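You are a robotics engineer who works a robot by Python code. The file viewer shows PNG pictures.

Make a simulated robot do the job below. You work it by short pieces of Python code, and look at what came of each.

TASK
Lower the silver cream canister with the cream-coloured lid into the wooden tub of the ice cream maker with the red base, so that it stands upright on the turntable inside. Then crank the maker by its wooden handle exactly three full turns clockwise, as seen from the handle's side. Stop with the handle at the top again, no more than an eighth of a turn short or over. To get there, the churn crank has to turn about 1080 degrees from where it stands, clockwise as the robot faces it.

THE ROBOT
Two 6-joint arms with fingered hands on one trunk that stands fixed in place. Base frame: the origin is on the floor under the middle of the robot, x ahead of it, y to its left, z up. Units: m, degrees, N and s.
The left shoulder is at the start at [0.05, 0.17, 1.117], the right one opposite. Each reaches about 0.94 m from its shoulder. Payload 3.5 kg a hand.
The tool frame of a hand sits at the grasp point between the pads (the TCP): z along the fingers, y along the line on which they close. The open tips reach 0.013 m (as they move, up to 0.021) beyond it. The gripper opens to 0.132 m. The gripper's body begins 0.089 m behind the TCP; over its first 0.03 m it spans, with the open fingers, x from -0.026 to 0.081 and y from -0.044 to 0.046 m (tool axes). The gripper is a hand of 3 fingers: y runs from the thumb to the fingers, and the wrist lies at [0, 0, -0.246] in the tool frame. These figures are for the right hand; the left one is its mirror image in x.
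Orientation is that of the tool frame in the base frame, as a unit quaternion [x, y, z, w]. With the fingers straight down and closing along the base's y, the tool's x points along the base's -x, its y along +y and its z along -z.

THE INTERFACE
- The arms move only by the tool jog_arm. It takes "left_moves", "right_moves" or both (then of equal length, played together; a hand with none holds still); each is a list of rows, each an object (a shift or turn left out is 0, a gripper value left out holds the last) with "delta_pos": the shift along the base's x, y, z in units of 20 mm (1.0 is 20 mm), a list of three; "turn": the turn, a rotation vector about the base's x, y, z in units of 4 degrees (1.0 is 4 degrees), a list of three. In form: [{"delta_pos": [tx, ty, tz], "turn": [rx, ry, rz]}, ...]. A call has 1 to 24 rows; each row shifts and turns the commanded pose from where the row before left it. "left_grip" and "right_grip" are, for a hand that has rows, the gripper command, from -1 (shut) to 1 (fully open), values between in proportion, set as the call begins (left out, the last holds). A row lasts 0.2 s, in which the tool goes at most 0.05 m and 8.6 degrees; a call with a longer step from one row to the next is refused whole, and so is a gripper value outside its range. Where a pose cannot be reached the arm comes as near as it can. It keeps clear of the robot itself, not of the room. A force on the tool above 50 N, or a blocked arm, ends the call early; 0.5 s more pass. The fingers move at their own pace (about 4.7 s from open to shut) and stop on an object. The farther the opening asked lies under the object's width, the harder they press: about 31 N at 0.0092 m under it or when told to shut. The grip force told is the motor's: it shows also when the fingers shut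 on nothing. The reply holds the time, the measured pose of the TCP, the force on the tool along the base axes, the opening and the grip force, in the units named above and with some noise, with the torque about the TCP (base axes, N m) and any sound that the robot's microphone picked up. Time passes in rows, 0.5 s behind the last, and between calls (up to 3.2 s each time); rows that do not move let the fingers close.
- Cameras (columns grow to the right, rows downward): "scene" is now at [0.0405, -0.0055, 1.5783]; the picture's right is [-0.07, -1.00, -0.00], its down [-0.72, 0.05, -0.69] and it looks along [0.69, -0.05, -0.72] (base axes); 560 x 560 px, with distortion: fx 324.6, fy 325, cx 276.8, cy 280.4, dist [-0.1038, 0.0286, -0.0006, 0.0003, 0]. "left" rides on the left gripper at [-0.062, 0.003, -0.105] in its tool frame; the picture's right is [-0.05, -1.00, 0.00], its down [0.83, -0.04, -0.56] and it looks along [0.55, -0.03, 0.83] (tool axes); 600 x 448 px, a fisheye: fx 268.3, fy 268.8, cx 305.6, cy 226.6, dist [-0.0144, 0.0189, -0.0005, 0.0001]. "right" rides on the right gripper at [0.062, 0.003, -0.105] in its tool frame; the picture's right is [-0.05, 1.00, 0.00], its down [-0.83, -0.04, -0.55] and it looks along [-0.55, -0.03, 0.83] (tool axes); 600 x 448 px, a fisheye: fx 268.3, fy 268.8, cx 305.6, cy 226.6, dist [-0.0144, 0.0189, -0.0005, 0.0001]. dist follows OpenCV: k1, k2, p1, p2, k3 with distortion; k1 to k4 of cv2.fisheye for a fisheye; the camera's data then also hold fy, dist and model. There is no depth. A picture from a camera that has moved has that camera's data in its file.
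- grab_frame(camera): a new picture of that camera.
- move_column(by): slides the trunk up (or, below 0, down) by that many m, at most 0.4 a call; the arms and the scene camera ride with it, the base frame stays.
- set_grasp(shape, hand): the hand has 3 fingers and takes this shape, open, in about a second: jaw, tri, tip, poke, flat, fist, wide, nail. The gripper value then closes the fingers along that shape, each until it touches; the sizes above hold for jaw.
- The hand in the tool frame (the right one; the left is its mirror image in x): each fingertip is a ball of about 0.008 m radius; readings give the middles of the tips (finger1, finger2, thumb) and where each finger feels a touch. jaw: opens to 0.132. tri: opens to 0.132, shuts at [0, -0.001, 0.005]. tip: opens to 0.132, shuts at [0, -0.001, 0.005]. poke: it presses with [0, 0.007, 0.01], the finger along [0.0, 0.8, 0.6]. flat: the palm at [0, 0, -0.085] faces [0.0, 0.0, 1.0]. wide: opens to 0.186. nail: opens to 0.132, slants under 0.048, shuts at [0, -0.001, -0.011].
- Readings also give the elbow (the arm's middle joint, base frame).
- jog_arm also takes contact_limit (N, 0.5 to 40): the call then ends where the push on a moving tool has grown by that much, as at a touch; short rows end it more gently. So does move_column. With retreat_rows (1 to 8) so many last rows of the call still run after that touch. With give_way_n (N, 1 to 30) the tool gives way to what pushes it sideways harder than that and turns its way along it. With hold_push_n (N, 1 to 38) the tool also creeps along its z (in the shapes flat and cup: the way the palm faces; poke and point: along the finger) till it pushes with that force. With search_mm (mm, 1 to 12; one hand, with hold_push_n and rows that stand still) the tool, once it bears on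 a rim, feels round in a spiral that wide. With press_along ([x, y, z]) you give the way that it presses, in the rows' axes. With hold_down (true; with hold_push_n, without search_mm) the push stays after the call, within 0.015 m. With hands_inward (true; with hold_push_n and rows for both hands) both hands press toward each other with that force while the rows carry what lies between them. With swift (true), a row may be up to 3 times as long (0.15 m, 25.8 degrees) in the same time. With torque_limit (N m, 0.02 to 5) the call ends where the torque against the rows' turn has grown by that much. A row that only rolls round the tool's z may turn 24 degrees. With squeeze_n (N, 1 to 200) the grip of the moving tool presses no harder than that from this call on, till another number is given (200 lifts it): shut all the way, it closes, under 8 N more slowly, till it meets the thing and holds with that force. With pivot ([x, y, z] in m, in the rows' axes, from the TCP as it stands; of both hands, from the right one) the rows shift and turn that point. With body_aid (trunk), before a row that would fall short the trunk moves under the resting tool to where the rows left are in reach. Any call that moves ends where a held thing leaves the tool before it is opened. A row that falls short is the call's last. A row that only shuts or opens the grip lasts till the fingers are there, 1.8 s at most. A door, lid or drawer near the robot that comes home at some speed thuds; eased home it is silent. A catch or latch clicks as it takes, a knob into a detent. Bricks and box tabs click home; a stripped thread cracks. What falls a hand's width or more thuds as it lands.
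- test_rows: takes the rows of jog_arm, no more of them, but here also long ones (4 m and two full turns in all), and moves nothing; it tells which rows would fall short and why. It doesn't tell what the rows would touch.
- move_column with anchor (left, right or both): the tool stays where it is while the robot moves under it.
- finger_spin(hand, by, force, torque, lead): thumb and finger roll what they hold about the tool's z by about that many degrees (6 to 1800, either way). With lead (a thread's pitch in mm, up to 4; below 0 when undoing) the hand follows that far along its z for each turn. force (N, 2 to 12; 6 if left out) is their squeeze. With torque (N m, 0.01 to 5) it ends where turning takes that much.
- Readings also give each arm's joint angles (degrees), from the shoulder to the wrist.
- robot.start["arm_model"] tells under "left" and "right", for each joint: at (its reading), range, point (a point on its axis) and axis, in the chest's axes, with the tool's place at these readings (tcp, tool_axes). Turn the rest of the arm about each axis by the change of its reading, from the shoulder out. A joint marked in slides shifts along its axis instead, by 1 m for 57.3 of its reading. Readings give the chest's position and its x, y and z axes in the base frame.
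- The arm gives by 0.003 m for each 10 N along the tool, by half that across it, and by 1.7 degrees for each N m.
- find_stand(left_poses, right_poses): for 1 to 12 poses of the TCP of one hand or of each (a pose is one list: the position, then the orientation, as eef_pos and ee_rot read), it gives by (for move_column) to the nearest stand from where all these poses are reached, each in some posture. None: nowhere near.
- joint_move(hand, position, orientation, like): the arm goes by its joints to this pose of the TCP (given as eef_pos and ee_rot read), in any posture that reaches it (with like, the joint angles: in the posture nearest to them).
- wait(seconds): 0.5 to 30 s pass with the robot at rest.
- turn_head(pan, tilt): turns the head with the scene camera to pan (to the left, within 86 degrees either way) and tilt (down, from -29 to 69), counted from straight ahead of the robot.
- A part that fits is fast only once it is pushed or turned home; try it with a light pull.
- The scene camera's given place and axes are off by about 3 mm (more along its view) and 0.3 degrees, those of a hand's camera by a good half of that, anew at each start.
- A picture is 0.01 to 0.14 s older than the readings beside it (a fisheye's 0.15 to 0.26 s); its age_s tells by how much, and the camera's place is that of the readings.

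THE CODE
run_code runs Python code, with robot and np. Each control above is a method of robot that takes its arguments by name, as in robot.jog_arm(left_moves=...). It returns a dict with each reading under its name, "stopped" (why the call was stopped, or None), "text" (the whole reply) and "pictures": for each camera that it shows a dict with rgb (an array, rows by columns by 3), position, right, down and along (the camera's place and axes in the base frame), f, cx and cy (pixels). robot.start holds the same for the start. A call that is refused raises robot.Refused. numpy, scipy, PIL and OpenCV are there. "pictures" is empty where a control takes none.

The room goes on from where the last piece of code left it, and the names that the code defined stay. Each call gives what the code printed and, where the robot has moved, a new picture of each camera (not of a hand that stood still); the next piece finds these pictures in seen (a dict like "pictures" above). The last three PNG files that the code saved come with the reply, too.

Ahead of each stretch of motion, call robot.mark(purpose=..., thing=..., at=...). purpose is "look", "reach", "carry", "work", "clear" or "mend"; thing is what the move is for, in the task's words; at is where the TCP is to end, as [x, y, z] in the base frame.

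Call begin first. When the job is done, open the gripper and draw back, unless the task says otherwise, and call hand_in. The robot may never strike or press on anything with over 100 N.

Request:
begin()

```text
The code runs in /workdir/runs/start0.
time: 0.0
left_eef_pos: [0.6057, 0.2065, 1.0955]
left_ee_rot: [-0.001, 1.0, 0.0, 0.0]
left_contact_force: [-0.2, -0.5, 1.2]
left_wrist_torque: [0.02, -0.01, 0.01]
left_gripper_width: 0.132
left_grip_force: 0.0
left_shape: jaw
left_fingertips: [[-0.0112, 0.0737, 0.0051], [0.012, 0.074, 0.0055], [0.0, -0.0752, 0.0038]]
left_joint angles: [3.7, 112.0, 0.0, 10.4, -0.1, -112.0, 86.2]
left_elbow: [0.5142, 0.1996, 1.3055]
right_eef_pos: [0.5357, -0.2894, 1.1074]
right_ee_rot: [0.0, 1.0, -0.001, 0.003]
right_contact_force: [0.4, -0.1, 0.3]
right_wrist_torque: [-0.03, -0.01, 0.04]
right_gripper_width: 0.132
right_grip_force: 0.0
right_shape: jaw
right_fingertips: [[0.0119, 0.0741, 0.0052], [-0.0112, 0.0733, 0.0049], [0.0001, -0.075, 0.0039]]
right_joint angles: [13.9, 115.6, 0.0, 7.6, 0.0, -115.2, -103.9]
right_elbow: [0.4487, -0.2676, 1.3135]
trunk travel left (down, up): [-0.602, 0.108]
chest position: [0.0002, 0.0001, 1.1167]
chest axes: [[1.0, 0.0002, -0.0002], [-0.0002, 1.0, 0.0001], [0.0002, -0.0001, 1.0]]
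head pan, tilt: [-3.8, 46.1]
at 0 s; pictures: scene, right, left
```

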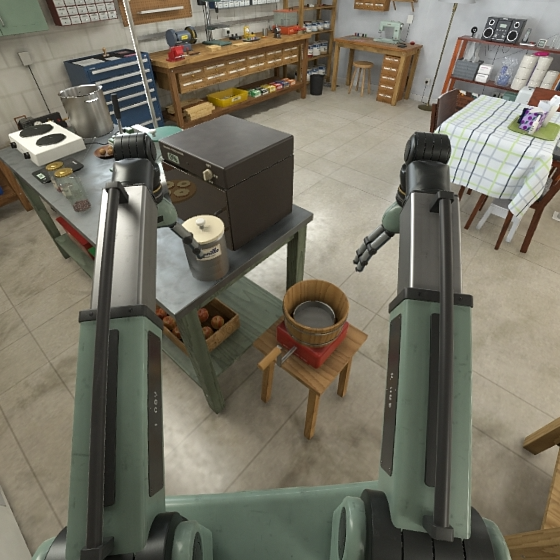

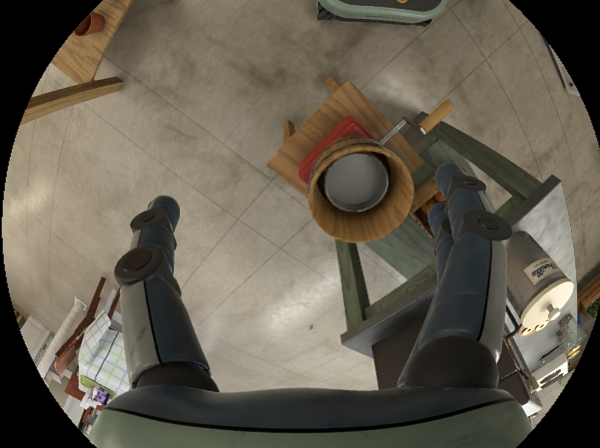

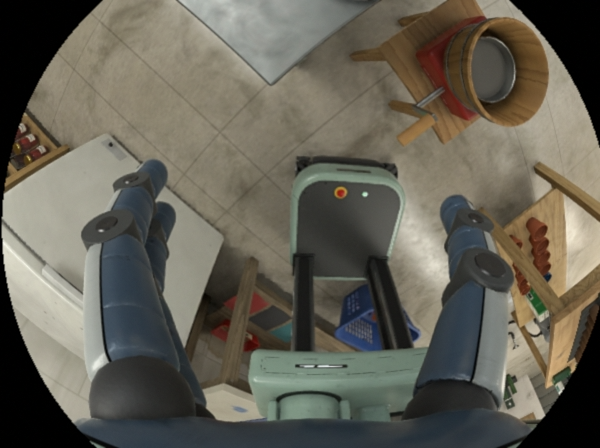

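```python
import cv2, json
from PIL import Image
S=robot.start
print(S.keys())
for k,p in S['pictures'].items():
    print(k,{a:(b if a!='rgb' else b.shape) for a,b in p.items()})
print(json.dumps(S['arm_model'],default=lambda o:o.tolist()))
P0=S['pictures']
def crop(p,box,sc,name):
    im=Image.fromarray(p['rgb']).crop(box); im=im.resize((im.width*sc,im.height*sc),Image.BICUBIC); im.save(name)
crop(P0['scene'],(160,190,380,410),5,'a.png')
crop(P0['right'],(280,80,600,360),4,'b.png')
crop(P0['left'],(340,0,560,170),5,'c.png')
```

```text
dict_keys(['stopped', 'text', 'time', 'left_eef_pos', 'left_ee_rot', 'left_contact_force', 'left_wrist_torque', 'left_gripper_width', 'left_grip_force', 'left_shape', 'left_fingertips', 'left_joint angles', 'left_elbow', 'right_eef_pos', 'right_ee_rot', 'right_contact_force', 'right_wrist_torque', 'right_gripper_width', 'right_grip_force', 'right_shape', 'right_fingertips', 'right_joint angles', 'right_elbow', 'trunk travel left (down, up)', 'chest position', 'chest axes', 'head pan, tilt', 'pictures', 'arm_model'])
scene {'position': array([ 0.0405, -0.0055,  1.5783]), 'right': array([-6.630e-02, -9.978e-01, -1.000e-04]), 'down': array([-0.7196,  0.0479, -0.6927]), 'along': array([ 0.6912, -0.0459, -0.7212]), 'f': 324.6, 'cx': 276.8, 'cy': 280.4, 'fy': 325.0, 'dist': array([-0.1038,  0.0286, -0.0006,  0.0003,  0.    ]), 'model': 'radial', 'age_s': 0.021, 'rgb': (560, 560, 3)}
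right {'position': array([ 0.4733, -0.2874,  1.2119]), 'right': array([ 0.0519,  0.9987, -0.002 ]), 'down': array([ 0.8268, -0.0419,  0.5609]), 'along': array([ 0.5601, -0.0308, -0.8279]), 'f': 268.3, 'cx': 305.6, 'cy': 226.6, 'fy': 268.8, 'dist': array([-0.0144,  0.0189, -0.0005,  0.0001]), 'model': 'fisheye', 'age_s': 0.219, 'rgb': (448, 600, 3)}
left {'position': array([0.668 , 0.2098, 1.2001]), 'right': array([ 0.0517, -0.9986, -0.0017]), 'down': array([-0.8313, -0.044 ,  0.5541]), 'along': array([-0.5534, -0.0273, -0.8325]), 'f': 268.3, 'cx': 305.6, 'cy': 226.6, 'fy': 268.8, 'dist': array([-0.0144,  0.0189, -0.0005,  0.0001]), 'model': 'fisheye', 'age_s': 0.196, 'rgb': (448, 600, 3)}
{"left": {"at": [3.73, 112.04, 0.01, 10.36, -0.1, -111.96, 86.24], "range": [[-107.0, 107.0], [38.0, 138.0], [0.0, 0.0], [0.0, 16.0], [-164.0, 164.0], [-115.0, 115.0], [-172.0, 172.0]], "point": [[0.0498, 0.1701, -0.1293], [0.0498, 0.1701, 0.0007], [0.3273, 0.1882, 0.1133], [0.513, 0.2003, 0.1887], [0.513, 0.2003, 0.1887], [0.6055, 0.2064, 0.2262], [0.6056, 0.2065, 0.1612]], "axis": [[-0.0002, 0.0001, 1.0], [0.0651, -0.9979, 0.0001], [0.0, 0.0, 0.0], [0.9249, 0.0603, 0.3754], [-0.9249, -0.0603, -0.3754], [0.0657, -0.9978, -0.0015], [-0.0014, -0.0016, 1.0]], "slides": [false, false, false, true, false, false, false], "tcp": [0.6059, 0.2067, -0.0201], "tool_axes": [[-1.0, -0.0001, -0.0014], [-0.0001, 1.0, 0.0016], [0.0014, 0.0016, -1.0]]}, "right": {"at": [13.91, 115.56, 0.0, 7.64, 0.0, -115.17, -103.92], "range": [[-107.0, 107.0], [38.0, 138.0], [0.0, 0.0], [0.0, 16.0], [-164.0, 164.0], [-115.0, 115.0], [-172.0, 172.0]], "point": [[0.0498, -0.1699, -0.1293], [0.0498, -0.1699, 0.0007], [0.3125, -0.2349, 0.1302], [0.4467, -0.2682, 0.1964], [0.4467, -0.2682, 0.1964], [0.5343, -0.2899, 0.2396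], [0.5347, -0.29, 0.1746]], "axis": [[0.0002, -0.0001, -1.0], [-0.2404, -0.9707, 0.0], [0.0, 0.0, 0.0], [0.8756, -0.2168, 0.4317], [0.8756, -0.2168, 0.4317], [-0.2404, -0.9707, 0.0001], [0.0069, -0.0018, -1.0]], "slides": [false, false, false, true, false, false, false], "tcp": [0.536, -0.2903, -0.0068], "tool_axes": [[-1.0, -0.0002, -0.0069], [-0.0001, 1.0, -0.0018], [0.0069, -0.0018, -1.0]]}}
at 0 s; pictures: a.png, b.png, c.png
```

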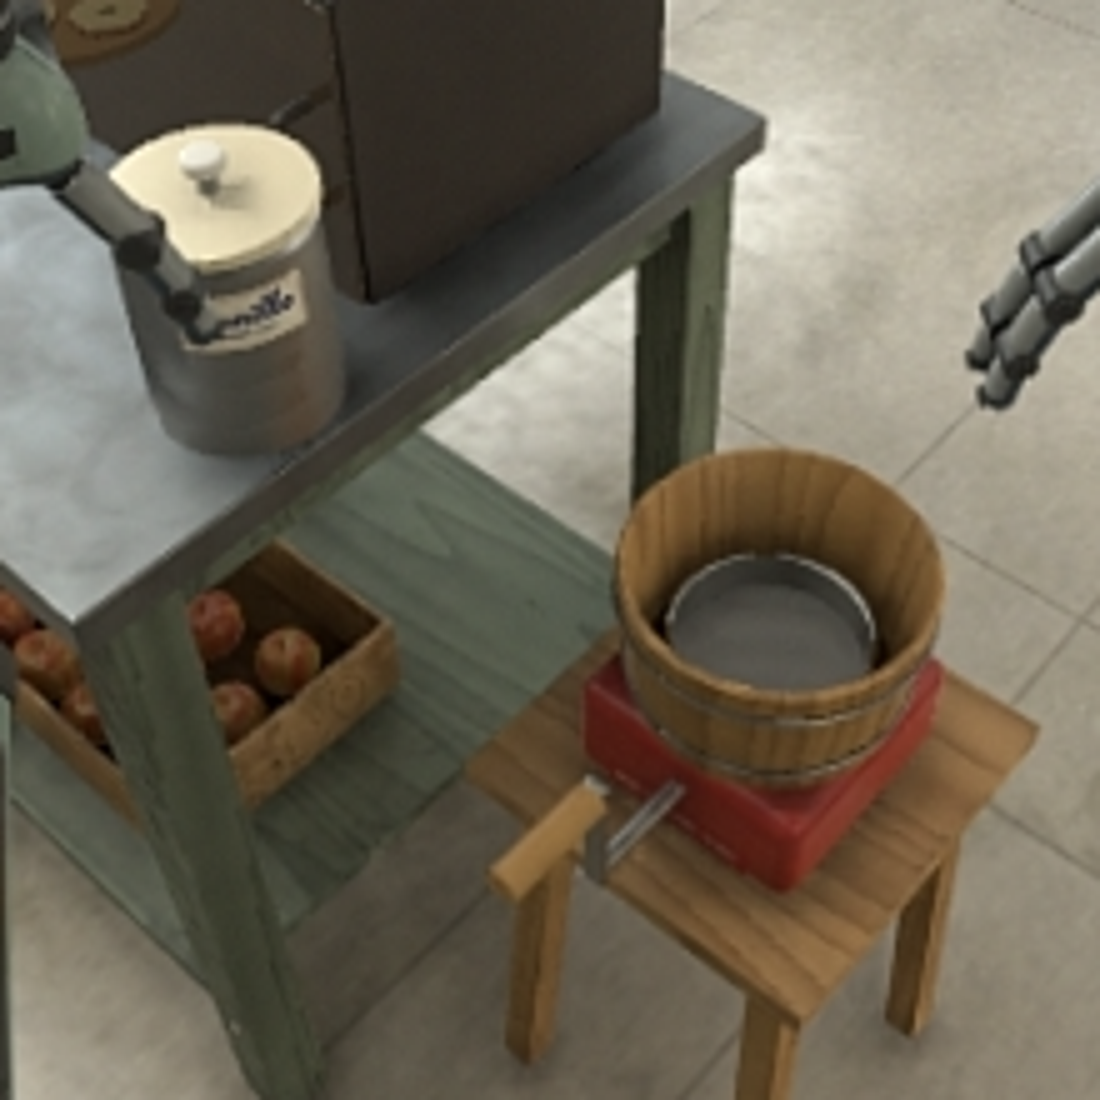

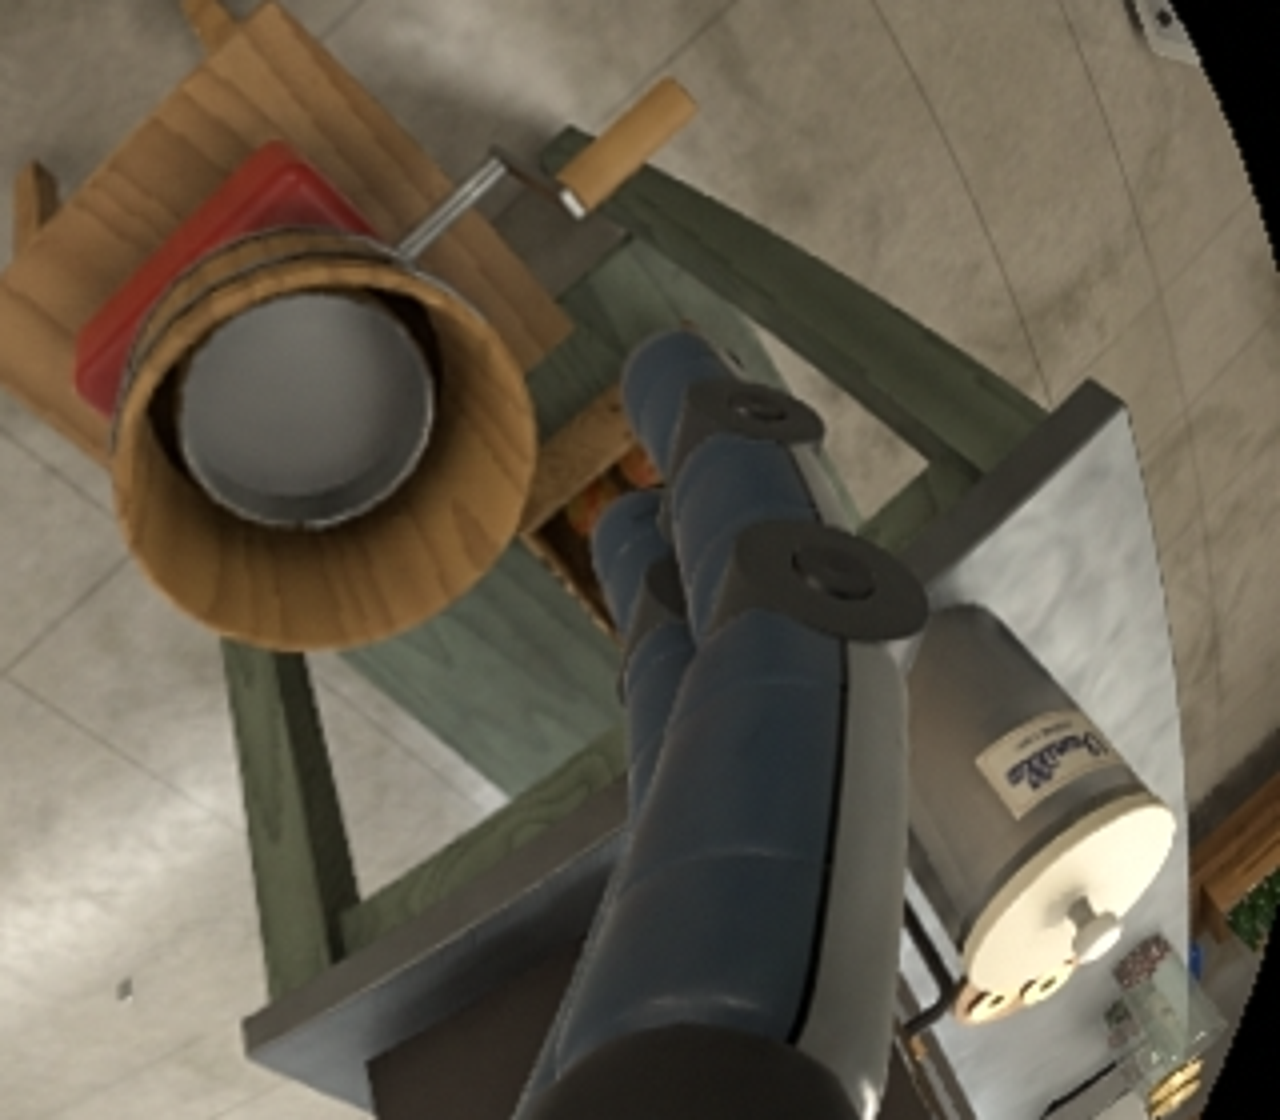

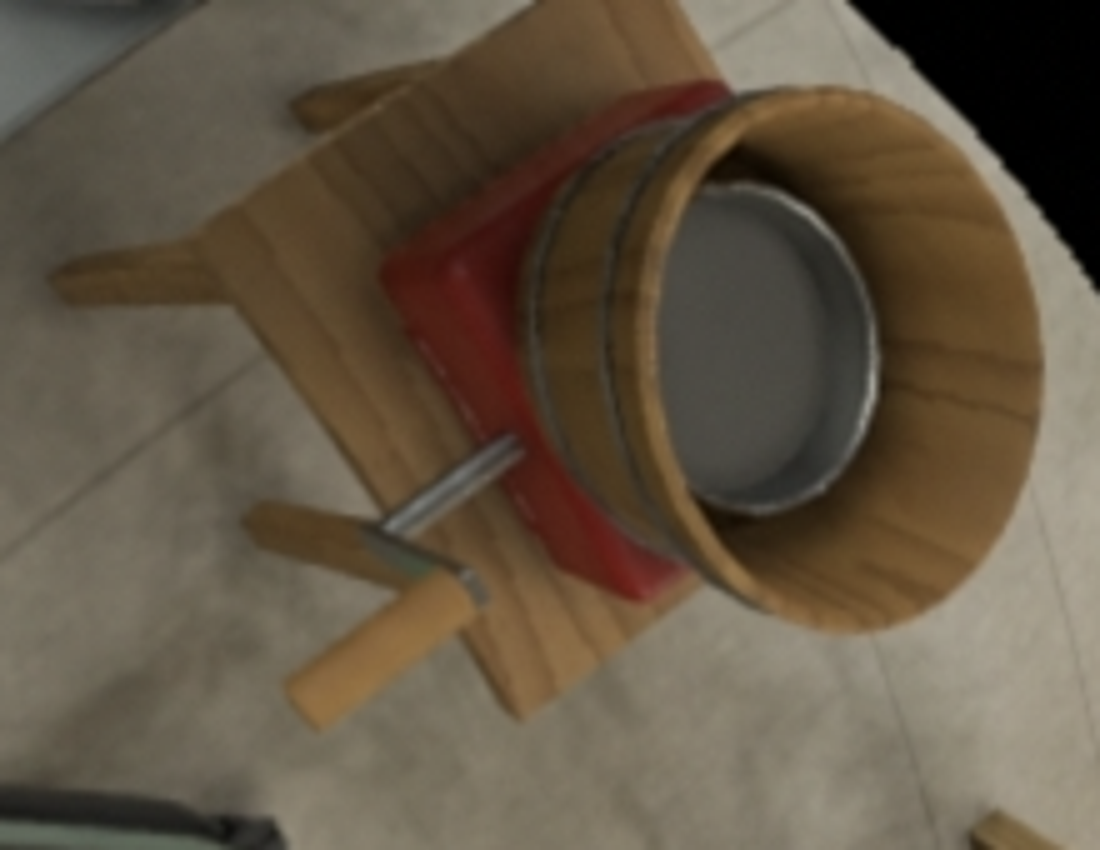

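```python
from scipy.optimize import least_squares
from scipy.spatial.transform import Rotation as Rot
def camR(p): return np.array([p['right'],p['down'],p['along']])
def proj(p,X):
    X=np.atleast_2d(X); c=(X-p['position'])@camR(p).T
    d=p['dist']
    if p['model']=='fisheye':
        r=np.hypot(c[:,0],c[:,1]); th=np.arctan2(r,c[:,2])
        td=th*(1+d[0]*th**2+d[1]*th**4+d[2]*th**6+d[3]*th**8)
        x=c[:,0]/np.maximum(r,1e-9)*td; y=c[:,1]/np.maximum(r,1e-9)*td
    else:
        a=c[:,0]/c[:,2]; b=c[:,1]/c[:,2]; r2=a*a+b*b
        k=1+d[0]*r2+d[1]*r2**2+d[4]*r2**3
        x=a*k+2*d[2]*a*b+d[3]*(r2+2*a*a); y=b*k+d[2]*(r2+2*b*b)+2*d[3]*a*b
    return np.c_[p['f']*x+p['cx'],p['fy']*y+p['cy']]
def ray(p,uv):
    K=np.array([[p['f'],0,p['cx']],[0,p['fy'],p['cy']],[0,0,1]])
    if p['model']=='fisheye':
        x=(uv[0]-p['cx'])/p['f']; y=(uv[1]-p['cy'])/p['fy']; td=np.hypot(x,y); th=td; d=p['dist']
        for i in range(30): th=td/(1+d[0]*th**2+d[1]*th**4+d[2]*th**6+d[3]*th**8)
        c=np.array([x/td*np.sin(th),y/td*np.sin(th),np.cos(th)])
    else:
        u=cv2.undistortPoints(np.array([[uv]],float),K,p['dist'])[0,0]; c=np.array([u[0],u[1],1.])
    v=c@camR(p); return v/np.linalg.norm(v)
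def tri(obs):
    A=np.zeros((3,3));b=np.zeros(3)
    for p,uv in obs:
        d=ray(p,uv);M=np.eye(3)-np.outer(d,d);A+=M;b+=M@p['position']
    X=np.linalg.solve(A,b)
    return X,[np.round(proj(p,X)[0]-uv,1) for p,uv in obs]
def onz(p,uv,z):
    d=ray(p,uv);return p['position']+d*(z-p['position'][2])/d[2]
def cv_(box,sc):
    return lambda u,v:(box[0]+(u+0.5)/sc-0.5,box[1]+(v+0.5)/sc-0.5)
A=cv_((160,190),5);B=cv_((280,80),4);C=cv_((340,0),5)
s,r,l=P0['scene'],P0['right'],P0['left']
np.set_printoptions(precision=4,suppress=True)
print('knob top',tri([(s,A(203,155)),(r,B(1103,940))]))
print('knob base',tri([(s,A(208,193)),(r,B(1077,907))]))
print('handle end',tri([(s,A(503,885)),(r,B(683,92)),(l,C(303,706))]))
print('handle root',tri([(s,A(592,797)),(r,B(575,192)),(l,C(455,592))]))
print('shaft root',tri([(s,A(680,790)),(l,C(518,445))]))
print('shaft end',tri([(s,A(603,863)),(r,B(500,165)),(l,C(385,533))]))
print('table corner',tri([(s,A(76,624)),(r,B(1125,403)),(l,(271,83))]))
print('table corner2',tri([(s,A(765,120)),(r,B(248,1055))]))
print('stool corner',tri([(s,A(800,1020)),(r,B(272,3)),(l,C(522,718))]))
print('stool corner',tri([(s,A(468,768)),(r,B(573,328)),(l,C(200,235))]))
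```

```text
knob top (array([0.8193, 0.1639, 1.0294]), [array([ 0., -0.]), array([ 0. , -0.1])])
knob base (array([0.821 , 0.1652, 1.0038]), [array([ 0. , -0.8]), array([-0. , -1.2])])
handle end (array([0.5386, 0.012 , 0.6799]), [array([ 0.3, -0.1]), array([-0.9,  1.9]), array([-1.4,  2.1])])
handle root (array([ 0.5982, -0.0471,  0.6796]), [array([ 0.2, -0.2]), array([-0.6,  1.6]), array([-1.3,  1.6])])
shaft root (array([ 0.6672, -0.1179,  0.5752]), [array([ 0.9, -0.8]), array([-1.6,  0.5])])
shaft end (array([ 0.6073, -0.0547,  0.5786]), [array([-0. , -0.1]), array([-0.8,  1.8]), array([-1.1,  1.8])])
table corner (array([0.6424, 0.2567, 0.8289]), [array([-0.4, -0.5]), array([-1.6,  1.3]), array([-1. ,  3.6])])
table corner2 (array([ 1.1273, -0.2228,  0.8241]), [array([ 0. , -0.1]), array([ 0. , -0.1])])
stool corner (array([ 0.5131, -0.1866,  0.5151]), [array([ 0.6, -0.5]), array([-0.3,  1. ]), array([-1.3,  1. ])])
stool corner (array([0.7395, 0.0386, 0.5102]), [array([ 0.3, -1. ]), array([-1.1,  1.1]), array([-2.2,  2.3])])
at 0 s; pictures: none, as the robot has not moved
```

```python
def circ(c,R,n=360):
    t=np.linspace(0,2*np.pi,n);return np.c_[c[0]+R*np.cos(t),c[1]+R*np.sin(t),np.full(n,c[2])]
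def fitcirc(obs,x0,fix=None):
    def res(x):
        o=[]
        for p,pts in obs:
            U=proj(p,circ(x[:3],x[3],1440)); c=U.mean(0)
            for q in pts:
                d=np.linalg.norm(U-q,axis=1);i=d.argmin()
                o.append(d[i]*np.sign(np.linalg.norm(q-c)-np.linalg.norm(U[i]-c)))
        if fix:
            for k,v in fix.items(): o.append((x[k]-v)*1e4)
        return np.array(o)
    f=least_squares(res,x0,diff_step=1e-3);return f.x,np.round(f.fun,1)
tub=[(s,[A(*q) for q in [(613,580),(780,448),(946,585),(780,704),(660,481),(900,490),(900,668),(660,672)]]),
     (r,[B(*q) for q in [(537,440),(320,650),(113,480),(470,590),(175,600),(480,305),(310,262)]]),
     (l,[C(*q) for q in [(1044,375),(845,633),(820,87),(637,340),(985,190),(985,555)]])]
print('tub',fitcirc(tub,[0.73,-0.18,0.73,0.11]))
tt=[(s,[A(*q) for q in [(667,632),(770,555),(875,635),(700,574),(842,577)]]),
    (r,[B(*q) for q in [(432,400),(300,526),(180,420),(395,490),(215,495),(395,322)]]),
    (l,[C(*q) for q in [(877,365),(755,512),(735,185),(835,245),(835,482)]])]
print('turntable',fitcirc(tt,[0.73,-0.18,0.65,0.07]))
print('turntable s+r',fitcirc(tt[:2],[0.73,-0.18,0.65,0.07]))
print('turntable s+l',fitcirc([tt[0],tt[2]],[0.73,-0.18,0.65,0.07]))
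lid=[(s,[A(*q) for q in [(220,123),(319,180),(290,141),(160,134),(290,232),(215,261),(120,160)]]),
    (r,[B(*q) for q in [(1174,822),(1140,808),(1060,850),(1000,915),(970,975),(1150,882)]])]
print('lid',fitcirc(lid,[0.82,0.165,1.0,0.06]))
bot=[(s,[A(*q) for q in [(165,425),(240,455),(300,446),(340,408)]]),(r,[B(*q) for q in [(960,604),(925,620),(990,612)]])]
print('bottom',fitcirc(bot,[0.82,0.165,0.83,0.06],{0:0.82,1:0.165}))
```

```text
tub (array([ 0.7346, -0.1848,  0.7364,  0.1131]), array([ 0.7, -0.5, -0.9,  0.3, -0.3, -0.1, -0.9,  2.8, -0.9, -1.5, -0.4,
       -0.9, -2.1,  1.9,  1.9,  2.7, -2.8,  2.3, -3.2,  2.4,  0.2]))
turntable (array([ 0.7367, -0.1855,  0.6624,  0.0745]), array([ 0.5, -1. , -0.8, -0.6, -0.5, -0.3, -1.8, -0.4, -0.8, -1.5,  0.9,
        2.1, -1.5,  1.9,  1.8,  1.3]))
turntable s+r (array([ 0.735 , -0.1845,  0.6592,  0.074 ]), array([ 0.3,  0. , -0.2,  0.1,  0.5, -0.3, -0.3,  0.1,  0.2, -0.2,  0. ]))
turntable s+l (array([ 0.7394, -0.187 ,  0.6626,  0.0749]), array([ 0.8, -1.7, -1.2, -1. , -1.2,  1.3, -0.8,  0.8,  0.5,  1.2]))
lid (array([0.8223, 0.1662, 1.0028, 0.0661]), array([ 0.3, -0.1, -0.5,  0.4,  0.5,  0.5, -0.2, -0.2, -0.7,  0.6, -0.4,
       -0.1,  0.4]))
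bottom (array([0.82  , 0.165 , 0.8415, 0.0616]), array([-0.5, -0.4,  0.9,  0.8,  0.2, -0.7, -0.2,  0. , -0. ]))
at 0 s; pictures: none, as the robot has not moved
```

```python
def avg(cam,n=8):
    fs=[]
    for i in range(n):
        g=robot.grab_frame(camera=cam); fs.append(g['pictures'][cam])
    p=dict(fs[0]); p['rgb']=np.mean([f['rgb'].astype(float) for f in fs],0).round().astype(np.uint8)
    for k in ['position','right','down','along']: p[k]=np.mean([f[k] for f in fs],0)
    p['sd']=np.std([f['along'] for f in fs],0)
    return p
Q={c:avg(c) for c in ['scene','right','left']}
for c in Q: print(c,Q[c]['position'],Q[c]['along'],Q[c]['sd'],P0[c]['along'])
print('oven corner',onz(s,A(370,303),0.828),onz(s,A(662,105),0.828))
def toTool(X,pos,q): return Rot.from_quat(q).inv().apply(X-np.array(pos))
for nm,a,b in [('j1',A(1012,372),B(758,405)),('j2',A(1060,297),B(835,570))]:
    X,e=tri([(s,a),(r,b)]);print(nm,toTool(X,S['right_eef_pos'],S['right_ee_rot']),e)
crop(Q['scene'],(150,150,270,300),8,'a.png')
crop(Q['right'],(490,215,600,365),8,'b.png')
crop(Q['scene'],(335,180,435,280),8,'c.png')
```

```text
scene [ 0.0405 -0.0055  1.5783] [ 0.6912 -0.0459 -0.7212] [0. 0. 0.] [ 0.6912 -0.0459 -0.7212]
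right [ 0.4733 -0.2874  1.2119] [ 0.5601 -0.0308 -0.8279] [0. 0. 0.] [ 0.5601 -0.0308 -0.8279]
left [0.668  0.2098 1.2001] [-0.5534 -0.0273 -0.8325] [0. 0. 0.] [-0.5534 -0.0273 -0.8325]
oven corner [0.917  0.0891 0.828 ] [ 1.1472 -0.1409  0.828 ]
j1 [ 0.0169  0.0732 -0.0081] [array([0.2, 0.4]), array([0.8, 1.8])]
j2 [ 0.0169  0.0599 -0.0455] [array([0.4, 1.6]), array([2.9, 9.8])]
at 0 s; pictures: a.png, b.png, c.png
```

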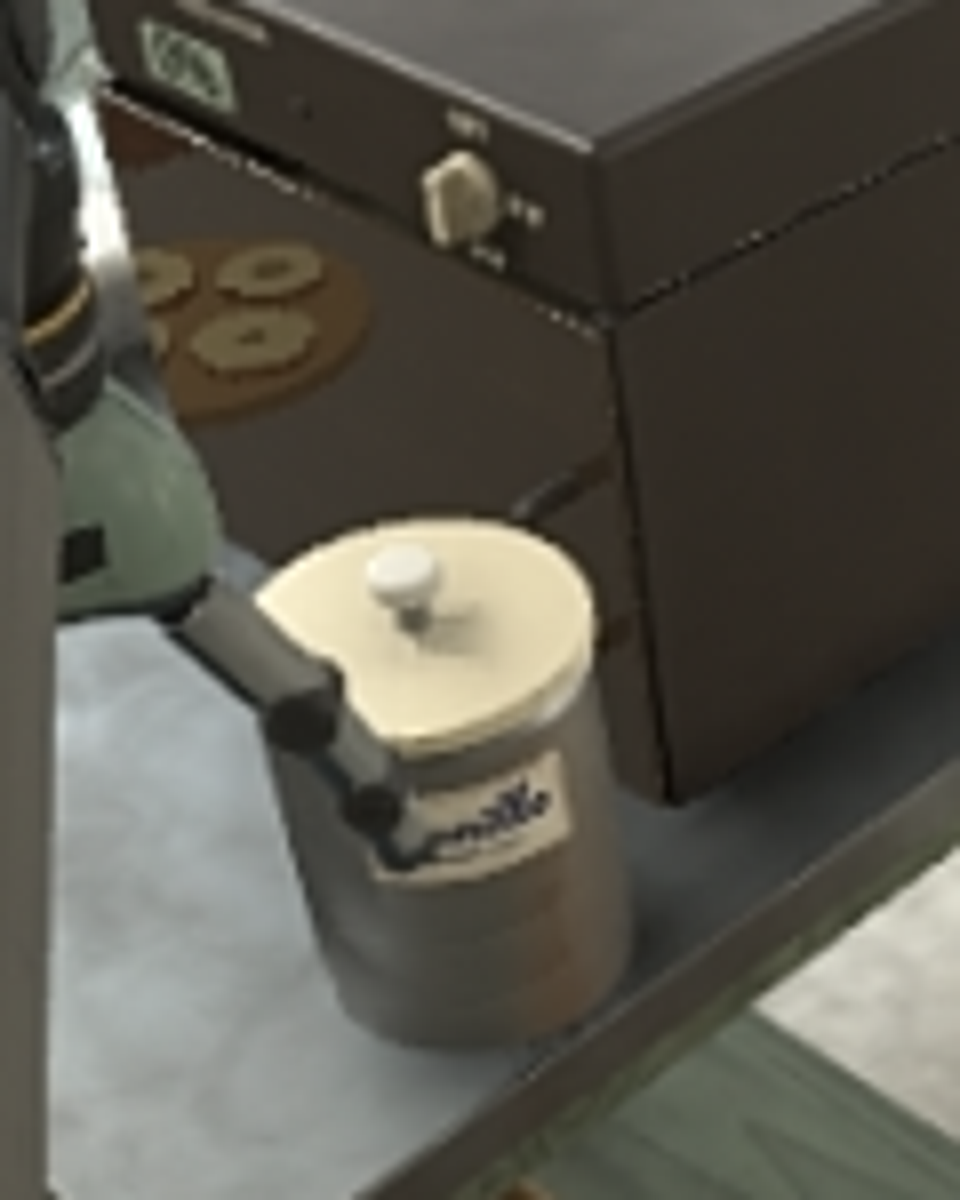

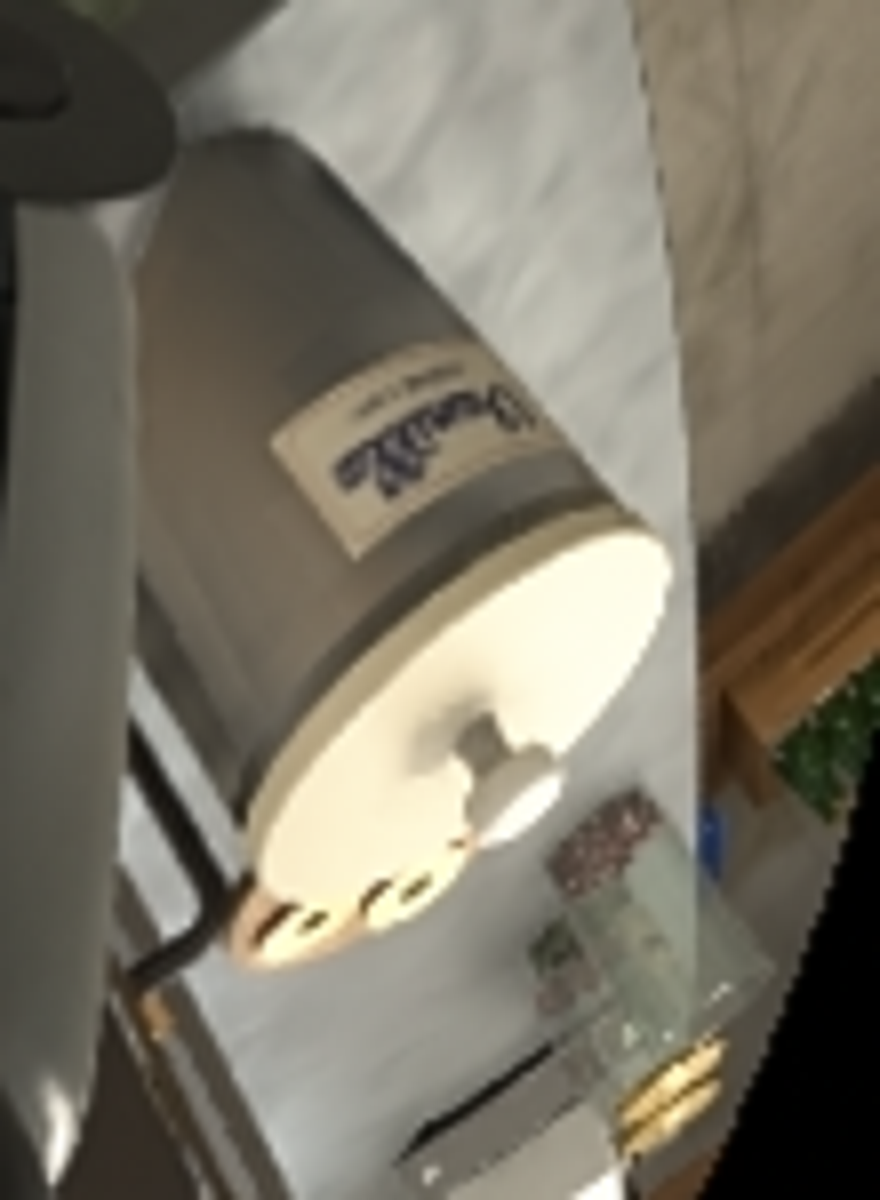

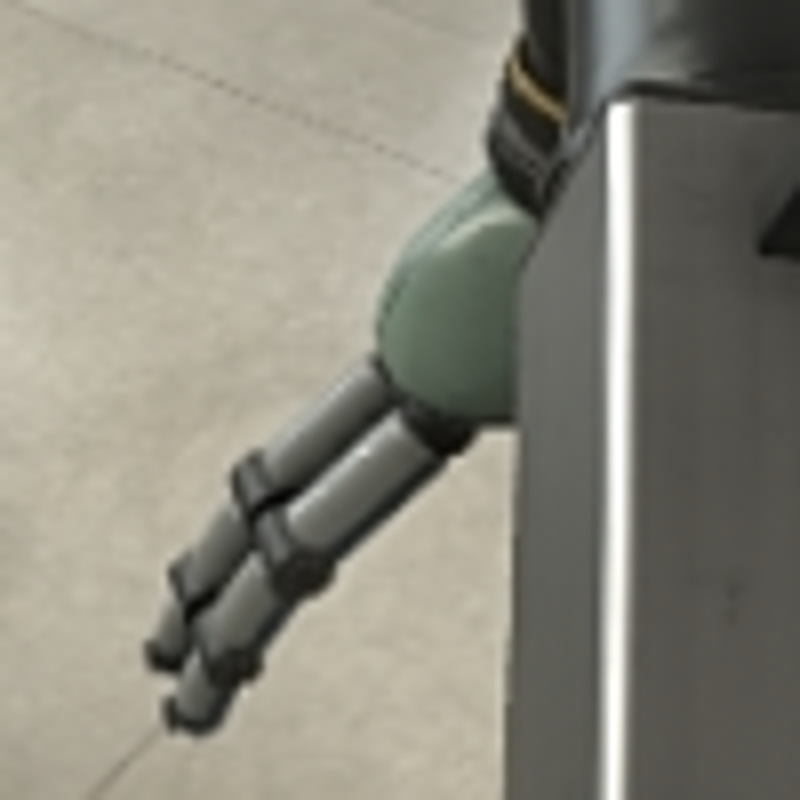

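```python
A2=cv_((150,150),8);B2=cv_((490,215),8)
def onplane(p,uv,P,n):
    d=ray(p,uv);return p['position']+d*((np.array(P)-p['position'])@n)/(d@n)
Lp=np.array(S['left_eef_pos'])
for nm,q,off in [('tip',(408,848),0),('j1',(370,810),0.009),('j2',(298,722),0.01),('base',(190,600),0)]:
    X=onplane(s,A2(*q),Lp-[off,0,0],np.array([1.,0,0]));print(nm,toTool(X,Lp,S['left_ee_rot']))
lid=[(s,[A2(*q) for q in [(255,603),(330,545),(440,518),(540,535),(590,600),(560,668),(480,720),(400,738)]]),
    (r,[B2(*q) for q in [(670,575),(620,530),(500,577),(380,675),(290,790),(258,865),(620,680)]])]
print('lid',fitcirc(lid,[0.82,0.165,1.0,0.06]))
print('knob top',tri([(s,A2(403,568)),(r,B2(520,808))]))
print('knob base',tri([(s,A2(412,625)),(r,B2(476,737))]))
# silhouette distances from the axis
def axd(p,uv,c):
    d=ray(p,uv)[:2];d/=np.linalg.norm(d);v=np.array(c)-p['position'][:2];return round(d[0]*v[1]-d[1]*v[0],4)
c=[0.821,0.1655]
print([axd(s,A2(*q),c) for q in [(272,780),(300,890),(330,985),(598,690),(620,820),(633,920)]])
print([axd(r,B2(*q),c) for q in [(330,165),(450,300),(600,470),(150,650),(230,800)]])
print('knob',[axd(s,A2(*q),c) for q in [(368,578),(440,572)]],[axd(r,B2(*q),c) for q in [(560,765),(470,830)]])
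bot=[(s,[A2(*q) for q in [(345,1015),(400,1044),(470,1049),(550,1032),(610,995),(633,945)]]),(r,[B2(*q) for q in [(240,128),(190,143),(290,135)]])]
print('bottom',fitcirc(bot,[0.82,0.165,0.83,0.06],{0:0.821,1:0.1655,3:0.063}))
print('oven handle top',tri([(s,A2(520,512)),(r,B2(222,918))]), tri([(s,A2(612,455)),(r,B2(130,985))]))
print('oven top corner',onplane(s,A2(595,150),[0.917,0.089,0],np.array([1.,0,0])))
```

```text
tip [ 0.0001 -0.0739  0.0125]
j1 [ 0.0091 -0.0679 -0.0101]
j2 [ 0.0101 -0.0543 -0.0431]
base [ 0.0001 -0.031  -0.0777]
lid (array([0.8218, 0.165 , 1.003 , 0.0656]), array([-0.5, -0.2,  0.2,  0.5, -0.3, -0.6, -0.1,  0.2,  0.4, -0.2,  0.5,
        0.5, -0.2,  0.1,  0.2]))
knob top (array([0.8227, 0.1652, 1.0282]), [array([ 0. , -0.3]), array([-0. , -0.5])])
knob base (array([0.8215, 0.1656, 1.0047]), [array([ 0. , -0.6]), array([-0., -1.])])
[np.float64(-0.0634), np.float64(-0.0638), np.float64(-0.062), np.float64(0.0636), np.float64(0.0649), np.float64(0.0643)]
[np.float64(-0.0637), np.float64(-0.0631), np.float64(-0.0641), np.float64(0.061), np.float64(0.0635)]
knob [np.float64(-0.0125), np.float64(0.0132)] [np.float64(-0.012), np.float64(0.0154)]
bottom (array([0.821 , 0.1655, 0.8411, 0.063 ]), array([ 0.1, -0.2, -0.5, -0. ,  0.7,  0.4,  0. , -0. , -0.2,  0. , -0. ,
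        0. ]))
oven handle top (array([0.9036, 0.1334, 0.9929]), [array([-0. ,  0.3]), array([-0. ,  0.4])]) (array([0.912 , 0.0968, 1.006 ]), [array([-0.2,  1.9]), array([-0.1,  2.8])])
oven top corner [0.917  0.0885 1.1384]
at 0 s; pictures: none, as the robot has not moved
```

```python
R0=Rot.from_quat([0,1,0,0])
def ori(tilt,yaw,roll=0): return Rot.from_euler('z',yaw,degrees=True)*Rot.from_euler('y',-tilt,degrees=True)*R0*Rot.from_euler('z',roll,degrees=True)
def rows_from(ps,Rs):
    return [{'delta_pos':((ps[i+1]-ps[i])/0.02).tolist(),'turn':((Rs[i+1]*Rs[i].inv()).as_rotvec(degrees=True)/4).tolist()} for i in range(len(ps)-1)]
def ease(n): 
    t=np.linspace(0,1,n+1);return 0.3*t+0.7*(3*t*t-2*t**3)
def bez(P,t):
    P=[np.array(p,float) for p in P]
    while len(P)>1: P=[(1-t)*a+t*b for a,b in zip(P[:-1],P[1:])]
    return P[0]
def path(ctrl,Ra,Rb,n):
    e=ease(n);rv=(Rb*Ra.inv()).as_rotvec()
    return [bez(ctrl,t) for t in e],[Rot.from_rotvec(rv*t)*Ra for t in e]
def show(o,h='left'):
    global last
    last=o
    print('\n'.join(x for x in o['text'].split('\n') if not x.startswith('right' if h=='left' else 'left')))
last=S
def cur(h='left'): return np.array(last[h+'_eef_pos']),Rot.from_quat(last[h+'_ee_rot'])
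p,Rc=cur()
for tilt in (20,22,24):
    Rg=ori(tilt,0);g=np.array([0.820,0.1652,1.026])
    ps=[p,g-Rg.apply([0,0,0.05]),g,g+[0,0,0.015],g+[-0.02,0,0.045],np.array([0.735,-0.184,1.02]),np.array([0.735,-0.184,0.82])]
    Rs=[Rc,Rg,Rg,Rg,Rg,ori(tilt,-27),ori(tilt,-27)]
    print(tilt,robot.test_rows(left_moves=rows_from(ps,Rs))['text'])
```

```text
20 left hand would fall short: row 2, 3, 5 (row 2: joint 3 at its end (1 is at the shoulder); short by 0.011 m and 0.0 degrees; another posture of the arm reaches the last pose; with body_aid the robot looks for a place from which the rows are in reach)
left fingertips at the last pose, as now bent (base frame): [[0.781, -0.124, 0.82], [0.761, -0.114, 0.812], [0.702, -0.251, 0.816]]
22 every row is in reach
left fingertips at the last pose, as now bent (base frame): [[0.781, -0.124, 0.82], [0.761, -0.114, 0.811], [0.703, -0.251, 0.816]]
24 every row is in reach
left fingertips at the last pose, as now bent (base frame): [[0.781, -0.124, 0.821], [0.761, -0.114, 0.811], [0.703, -0.251, 0.816]]
at 0 s; pictures: scene
```

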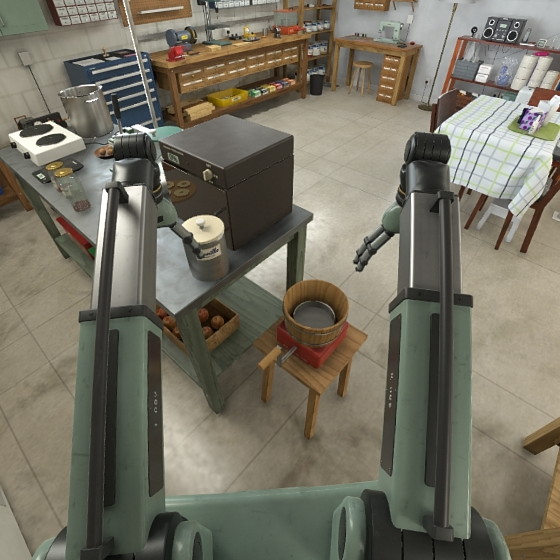

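```python
Rg=ori(22.5,0);g=np.array([0.820,0.1652,1.026]);pre=g-Rg.apply([0,0,0.04])
robot.mark(purpose='reach',thing='silver cream canister',at=g.tolist())
ps,Rs=path([p,pre-Rg.apply([0,0,0.035]),pre],Rc,Rg,12)
show(robot.jog_arm(left_moves=rows_from(ps,Rs),left_grip=-0.2))
```

```text
time: 3.1
left_eef_pos: [0.8043, 0.1647, 1.0625]
left_ee_rot: [0.0, 0.981, -0.001, 0.196]
left_contact_force: [-0.2, 0.4, -0.1]
left_wrist_torque: [-0.01, 0.0, 0.0]
left_gripper_width: 0.0523
left_grip_force: 0.0
left_shape: jaw
left_fingertips: [[-0.0115, 0.0357, 0.0051], [0.012, 0.0353, 0.0051], [0.0011, -0.0352, 0.0037]]
left_joint angles: [-0.5, 104.8, 0.0, 15.0, -0.2, -82.2, 90.5]
left_elbow: [0.612, 0.1641, 1.2655]
left joints allow a turn about the tool's z of: [260.0, -80.0]
trunk travel left (down, up): [-0.602, 0.108]
chest position: [0.0003, 0.0, 1.1167]
chest axes: [[1.0, 0.0, -0.0003], [0.0, 1.0, 0.0001], [0.0003, -0.0001, 1.0]]
head pan, tilt: [-3.8, 46.1]
at 3 s; pictures: scene, left
```

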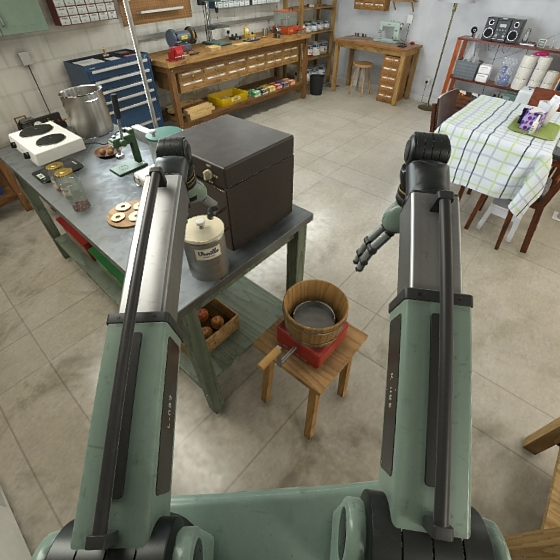

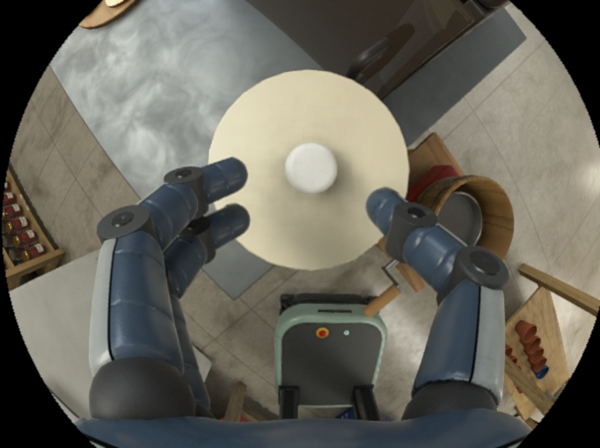

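```python
Q1={c:avg(c,4) for c in ['scene','right','left']}
l1=Q1['left'];print(l1['position'])
crop(l1,(190,50,430,290),4,'a.png');crop(Q1['scene'],(170,170,250,290),8,'b.png');crop(Q1['right'],(490,255,600,385),8,'c.png')
print('knob',tri([(s,A2(403,568)),(r,B2(520,808)),(l1,(311,167.5))]))
lidl=[(309,69.5),(409,168),(309,269.5),(208.5,155),(380,98),(238,99)]
print(fitcirc(lid+[(l1,lidl)],[0.82,0.165,1.0,0.06]))
print(fitcirc([(l1,lidl)],[0.82,0.165,1.0,0.06],{2:1.003}))
print(fitcirc([(l1,[(285,168),(337,168),(311,142),(311,193.5)])],[0.82,0.165,1.026,0.013],{2:1.026}))
```

```text
[0.8197 0.1665 1.1822]
knob (array([0.8225, 0.1631, 1.0288]), [array([ 0.7, -0.5]), array([-0.4, -0.1]), array([-4.7,  2.2])])
(array([0.8236, 0.1605, 1.0059, 0.0689]), array([-0.9, -1.4, -1.5, -1.9, -2.9, -1.5, -0. ,  0.7, -0.1,  0.5,  1.1,
        0.6, -0.9, -2. , -0.7,  0.4,  0.5,  0.2,  0.5,  1.4, -0.5]))
(array([0.8239, 0.1601, 1.003 , 0.0702]), array([-0.2, -0.3, -0.1,  0.5,  0.7, -0.7, -0. ]))
(array([0.8238, 0.1603, 1.026 , 0.0151]), array([ 0. ,  0.1, -0.1, -0.1,  0. ]))
at 3 s; pictures: a.png, b.png, c.png
```

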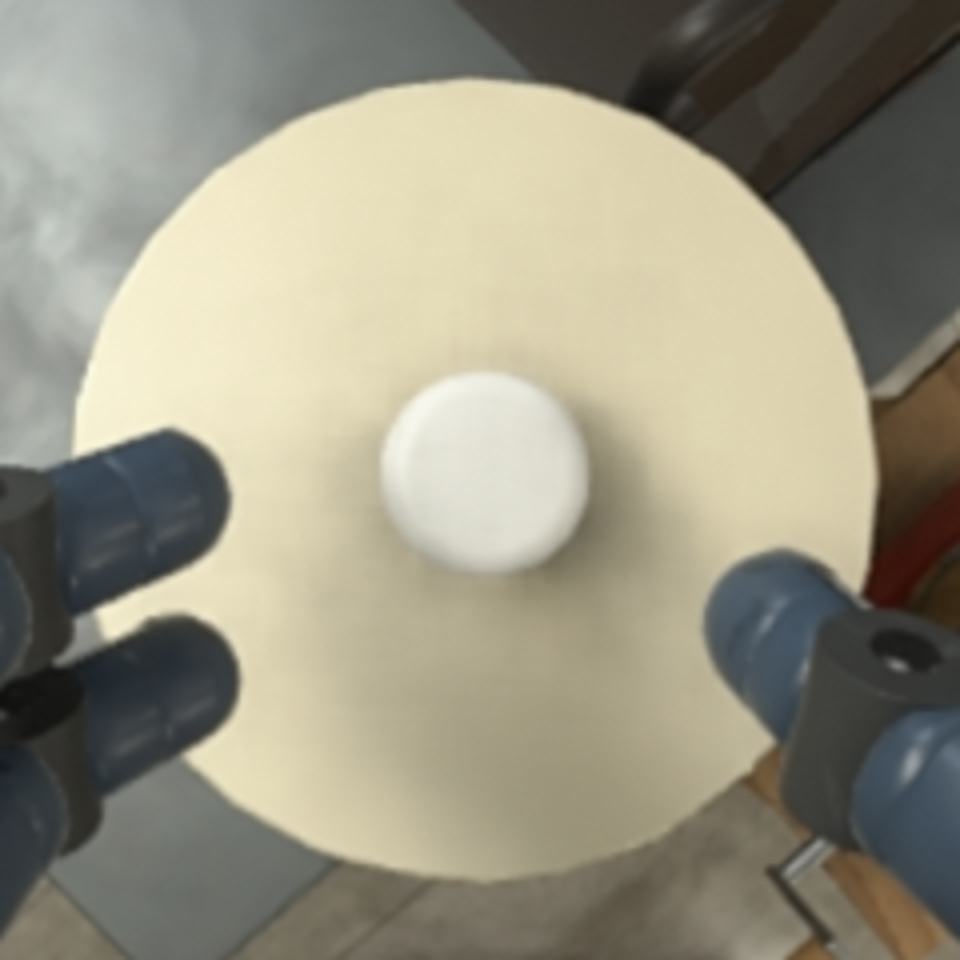

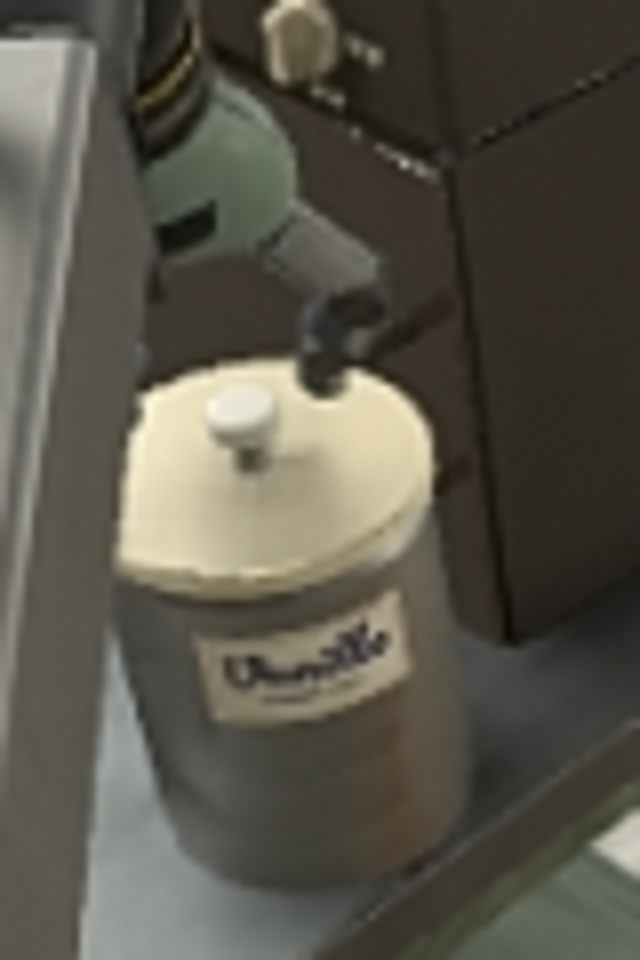

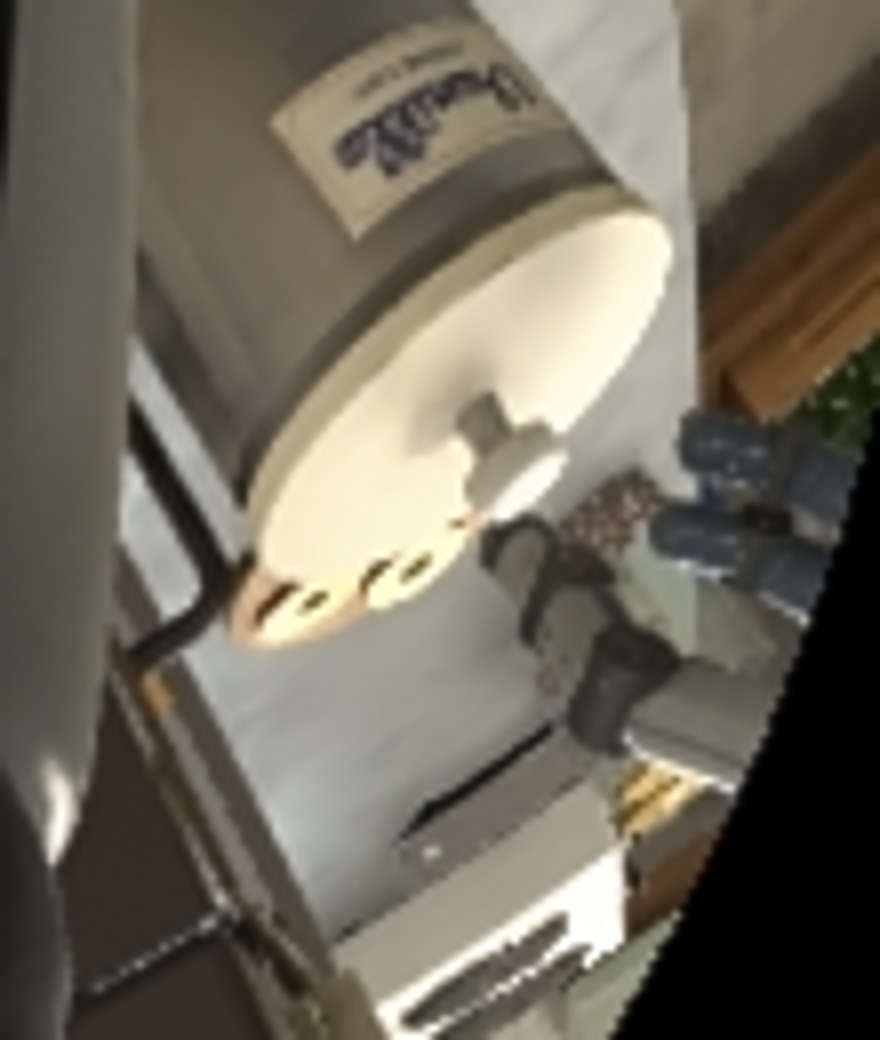

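```python
def tips(o,h): return np.array(o[h+'_eef_pos'])+Rot.from_quat(o[h+'_ee_rot']).apply(np.array(o[h+'_fingertips']))
def ball(p,X,R):
    d=X-p['position'];d/=np.linalg.norm(d);a=np.cross(d,[0.3,0.5,0.8]);a/=np.linalg.norm(a);b=np.cross(d,a)
    t=np.linspace(0,2*np.pi,40);return X+R*(np.outer(np.cos(t),a)+np.outer(np.sin(t),b))
def over(p,box,sc,curves,name=None):
    im=Image.fromarray(p['rgb']).crop(box); im=np.array(im.resize((im.width*sc,im.height*sc),Image.BICUBIC))
    for cu in curves:
        U=(proj(p,cu)-box[:2]+0.5)*sc-0.5
        cv2.polylines(im,[np.round(U*16).astype(np.int32)],False,(255,0,255),1,cv2.LINE_AA,4)
    if name: Image.fromarray(im).save(name)
    return im
S1=last
TL=tips(S1,'left');TR=tips(S1,'right')
over(l1,(190,120,430,260),5,[ball(l1,x,0.008) for x in TL],'a.png')
i1=over(Q1['scene'],(190,195,230,235),12,[ball(s,x,0.008) for x in TL])
i2=over(Q1['scene'],(340,240,380,280),12,[ball(s,x,0.008) for x in TR])
i3=over(Q['scene'],(180,235,220,275),12,[ball(s,x,0.008) for x in tips(S,'left')])
i4=over(Q1['right'],(540,290,600,350),8,[ball(r,x,0.008) for x in TL])
Image.fromarray(np.vstack([np.hstack([i1,i2]),np.hstack([i3,i4])])).save('b.png')
over(Q1['right'],(120,140,520,260),3,[ball(r,x,0.008) for x in TR],'c.png')
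```

```text
at 3 s; pictures: a.png, b.png, c.png
```

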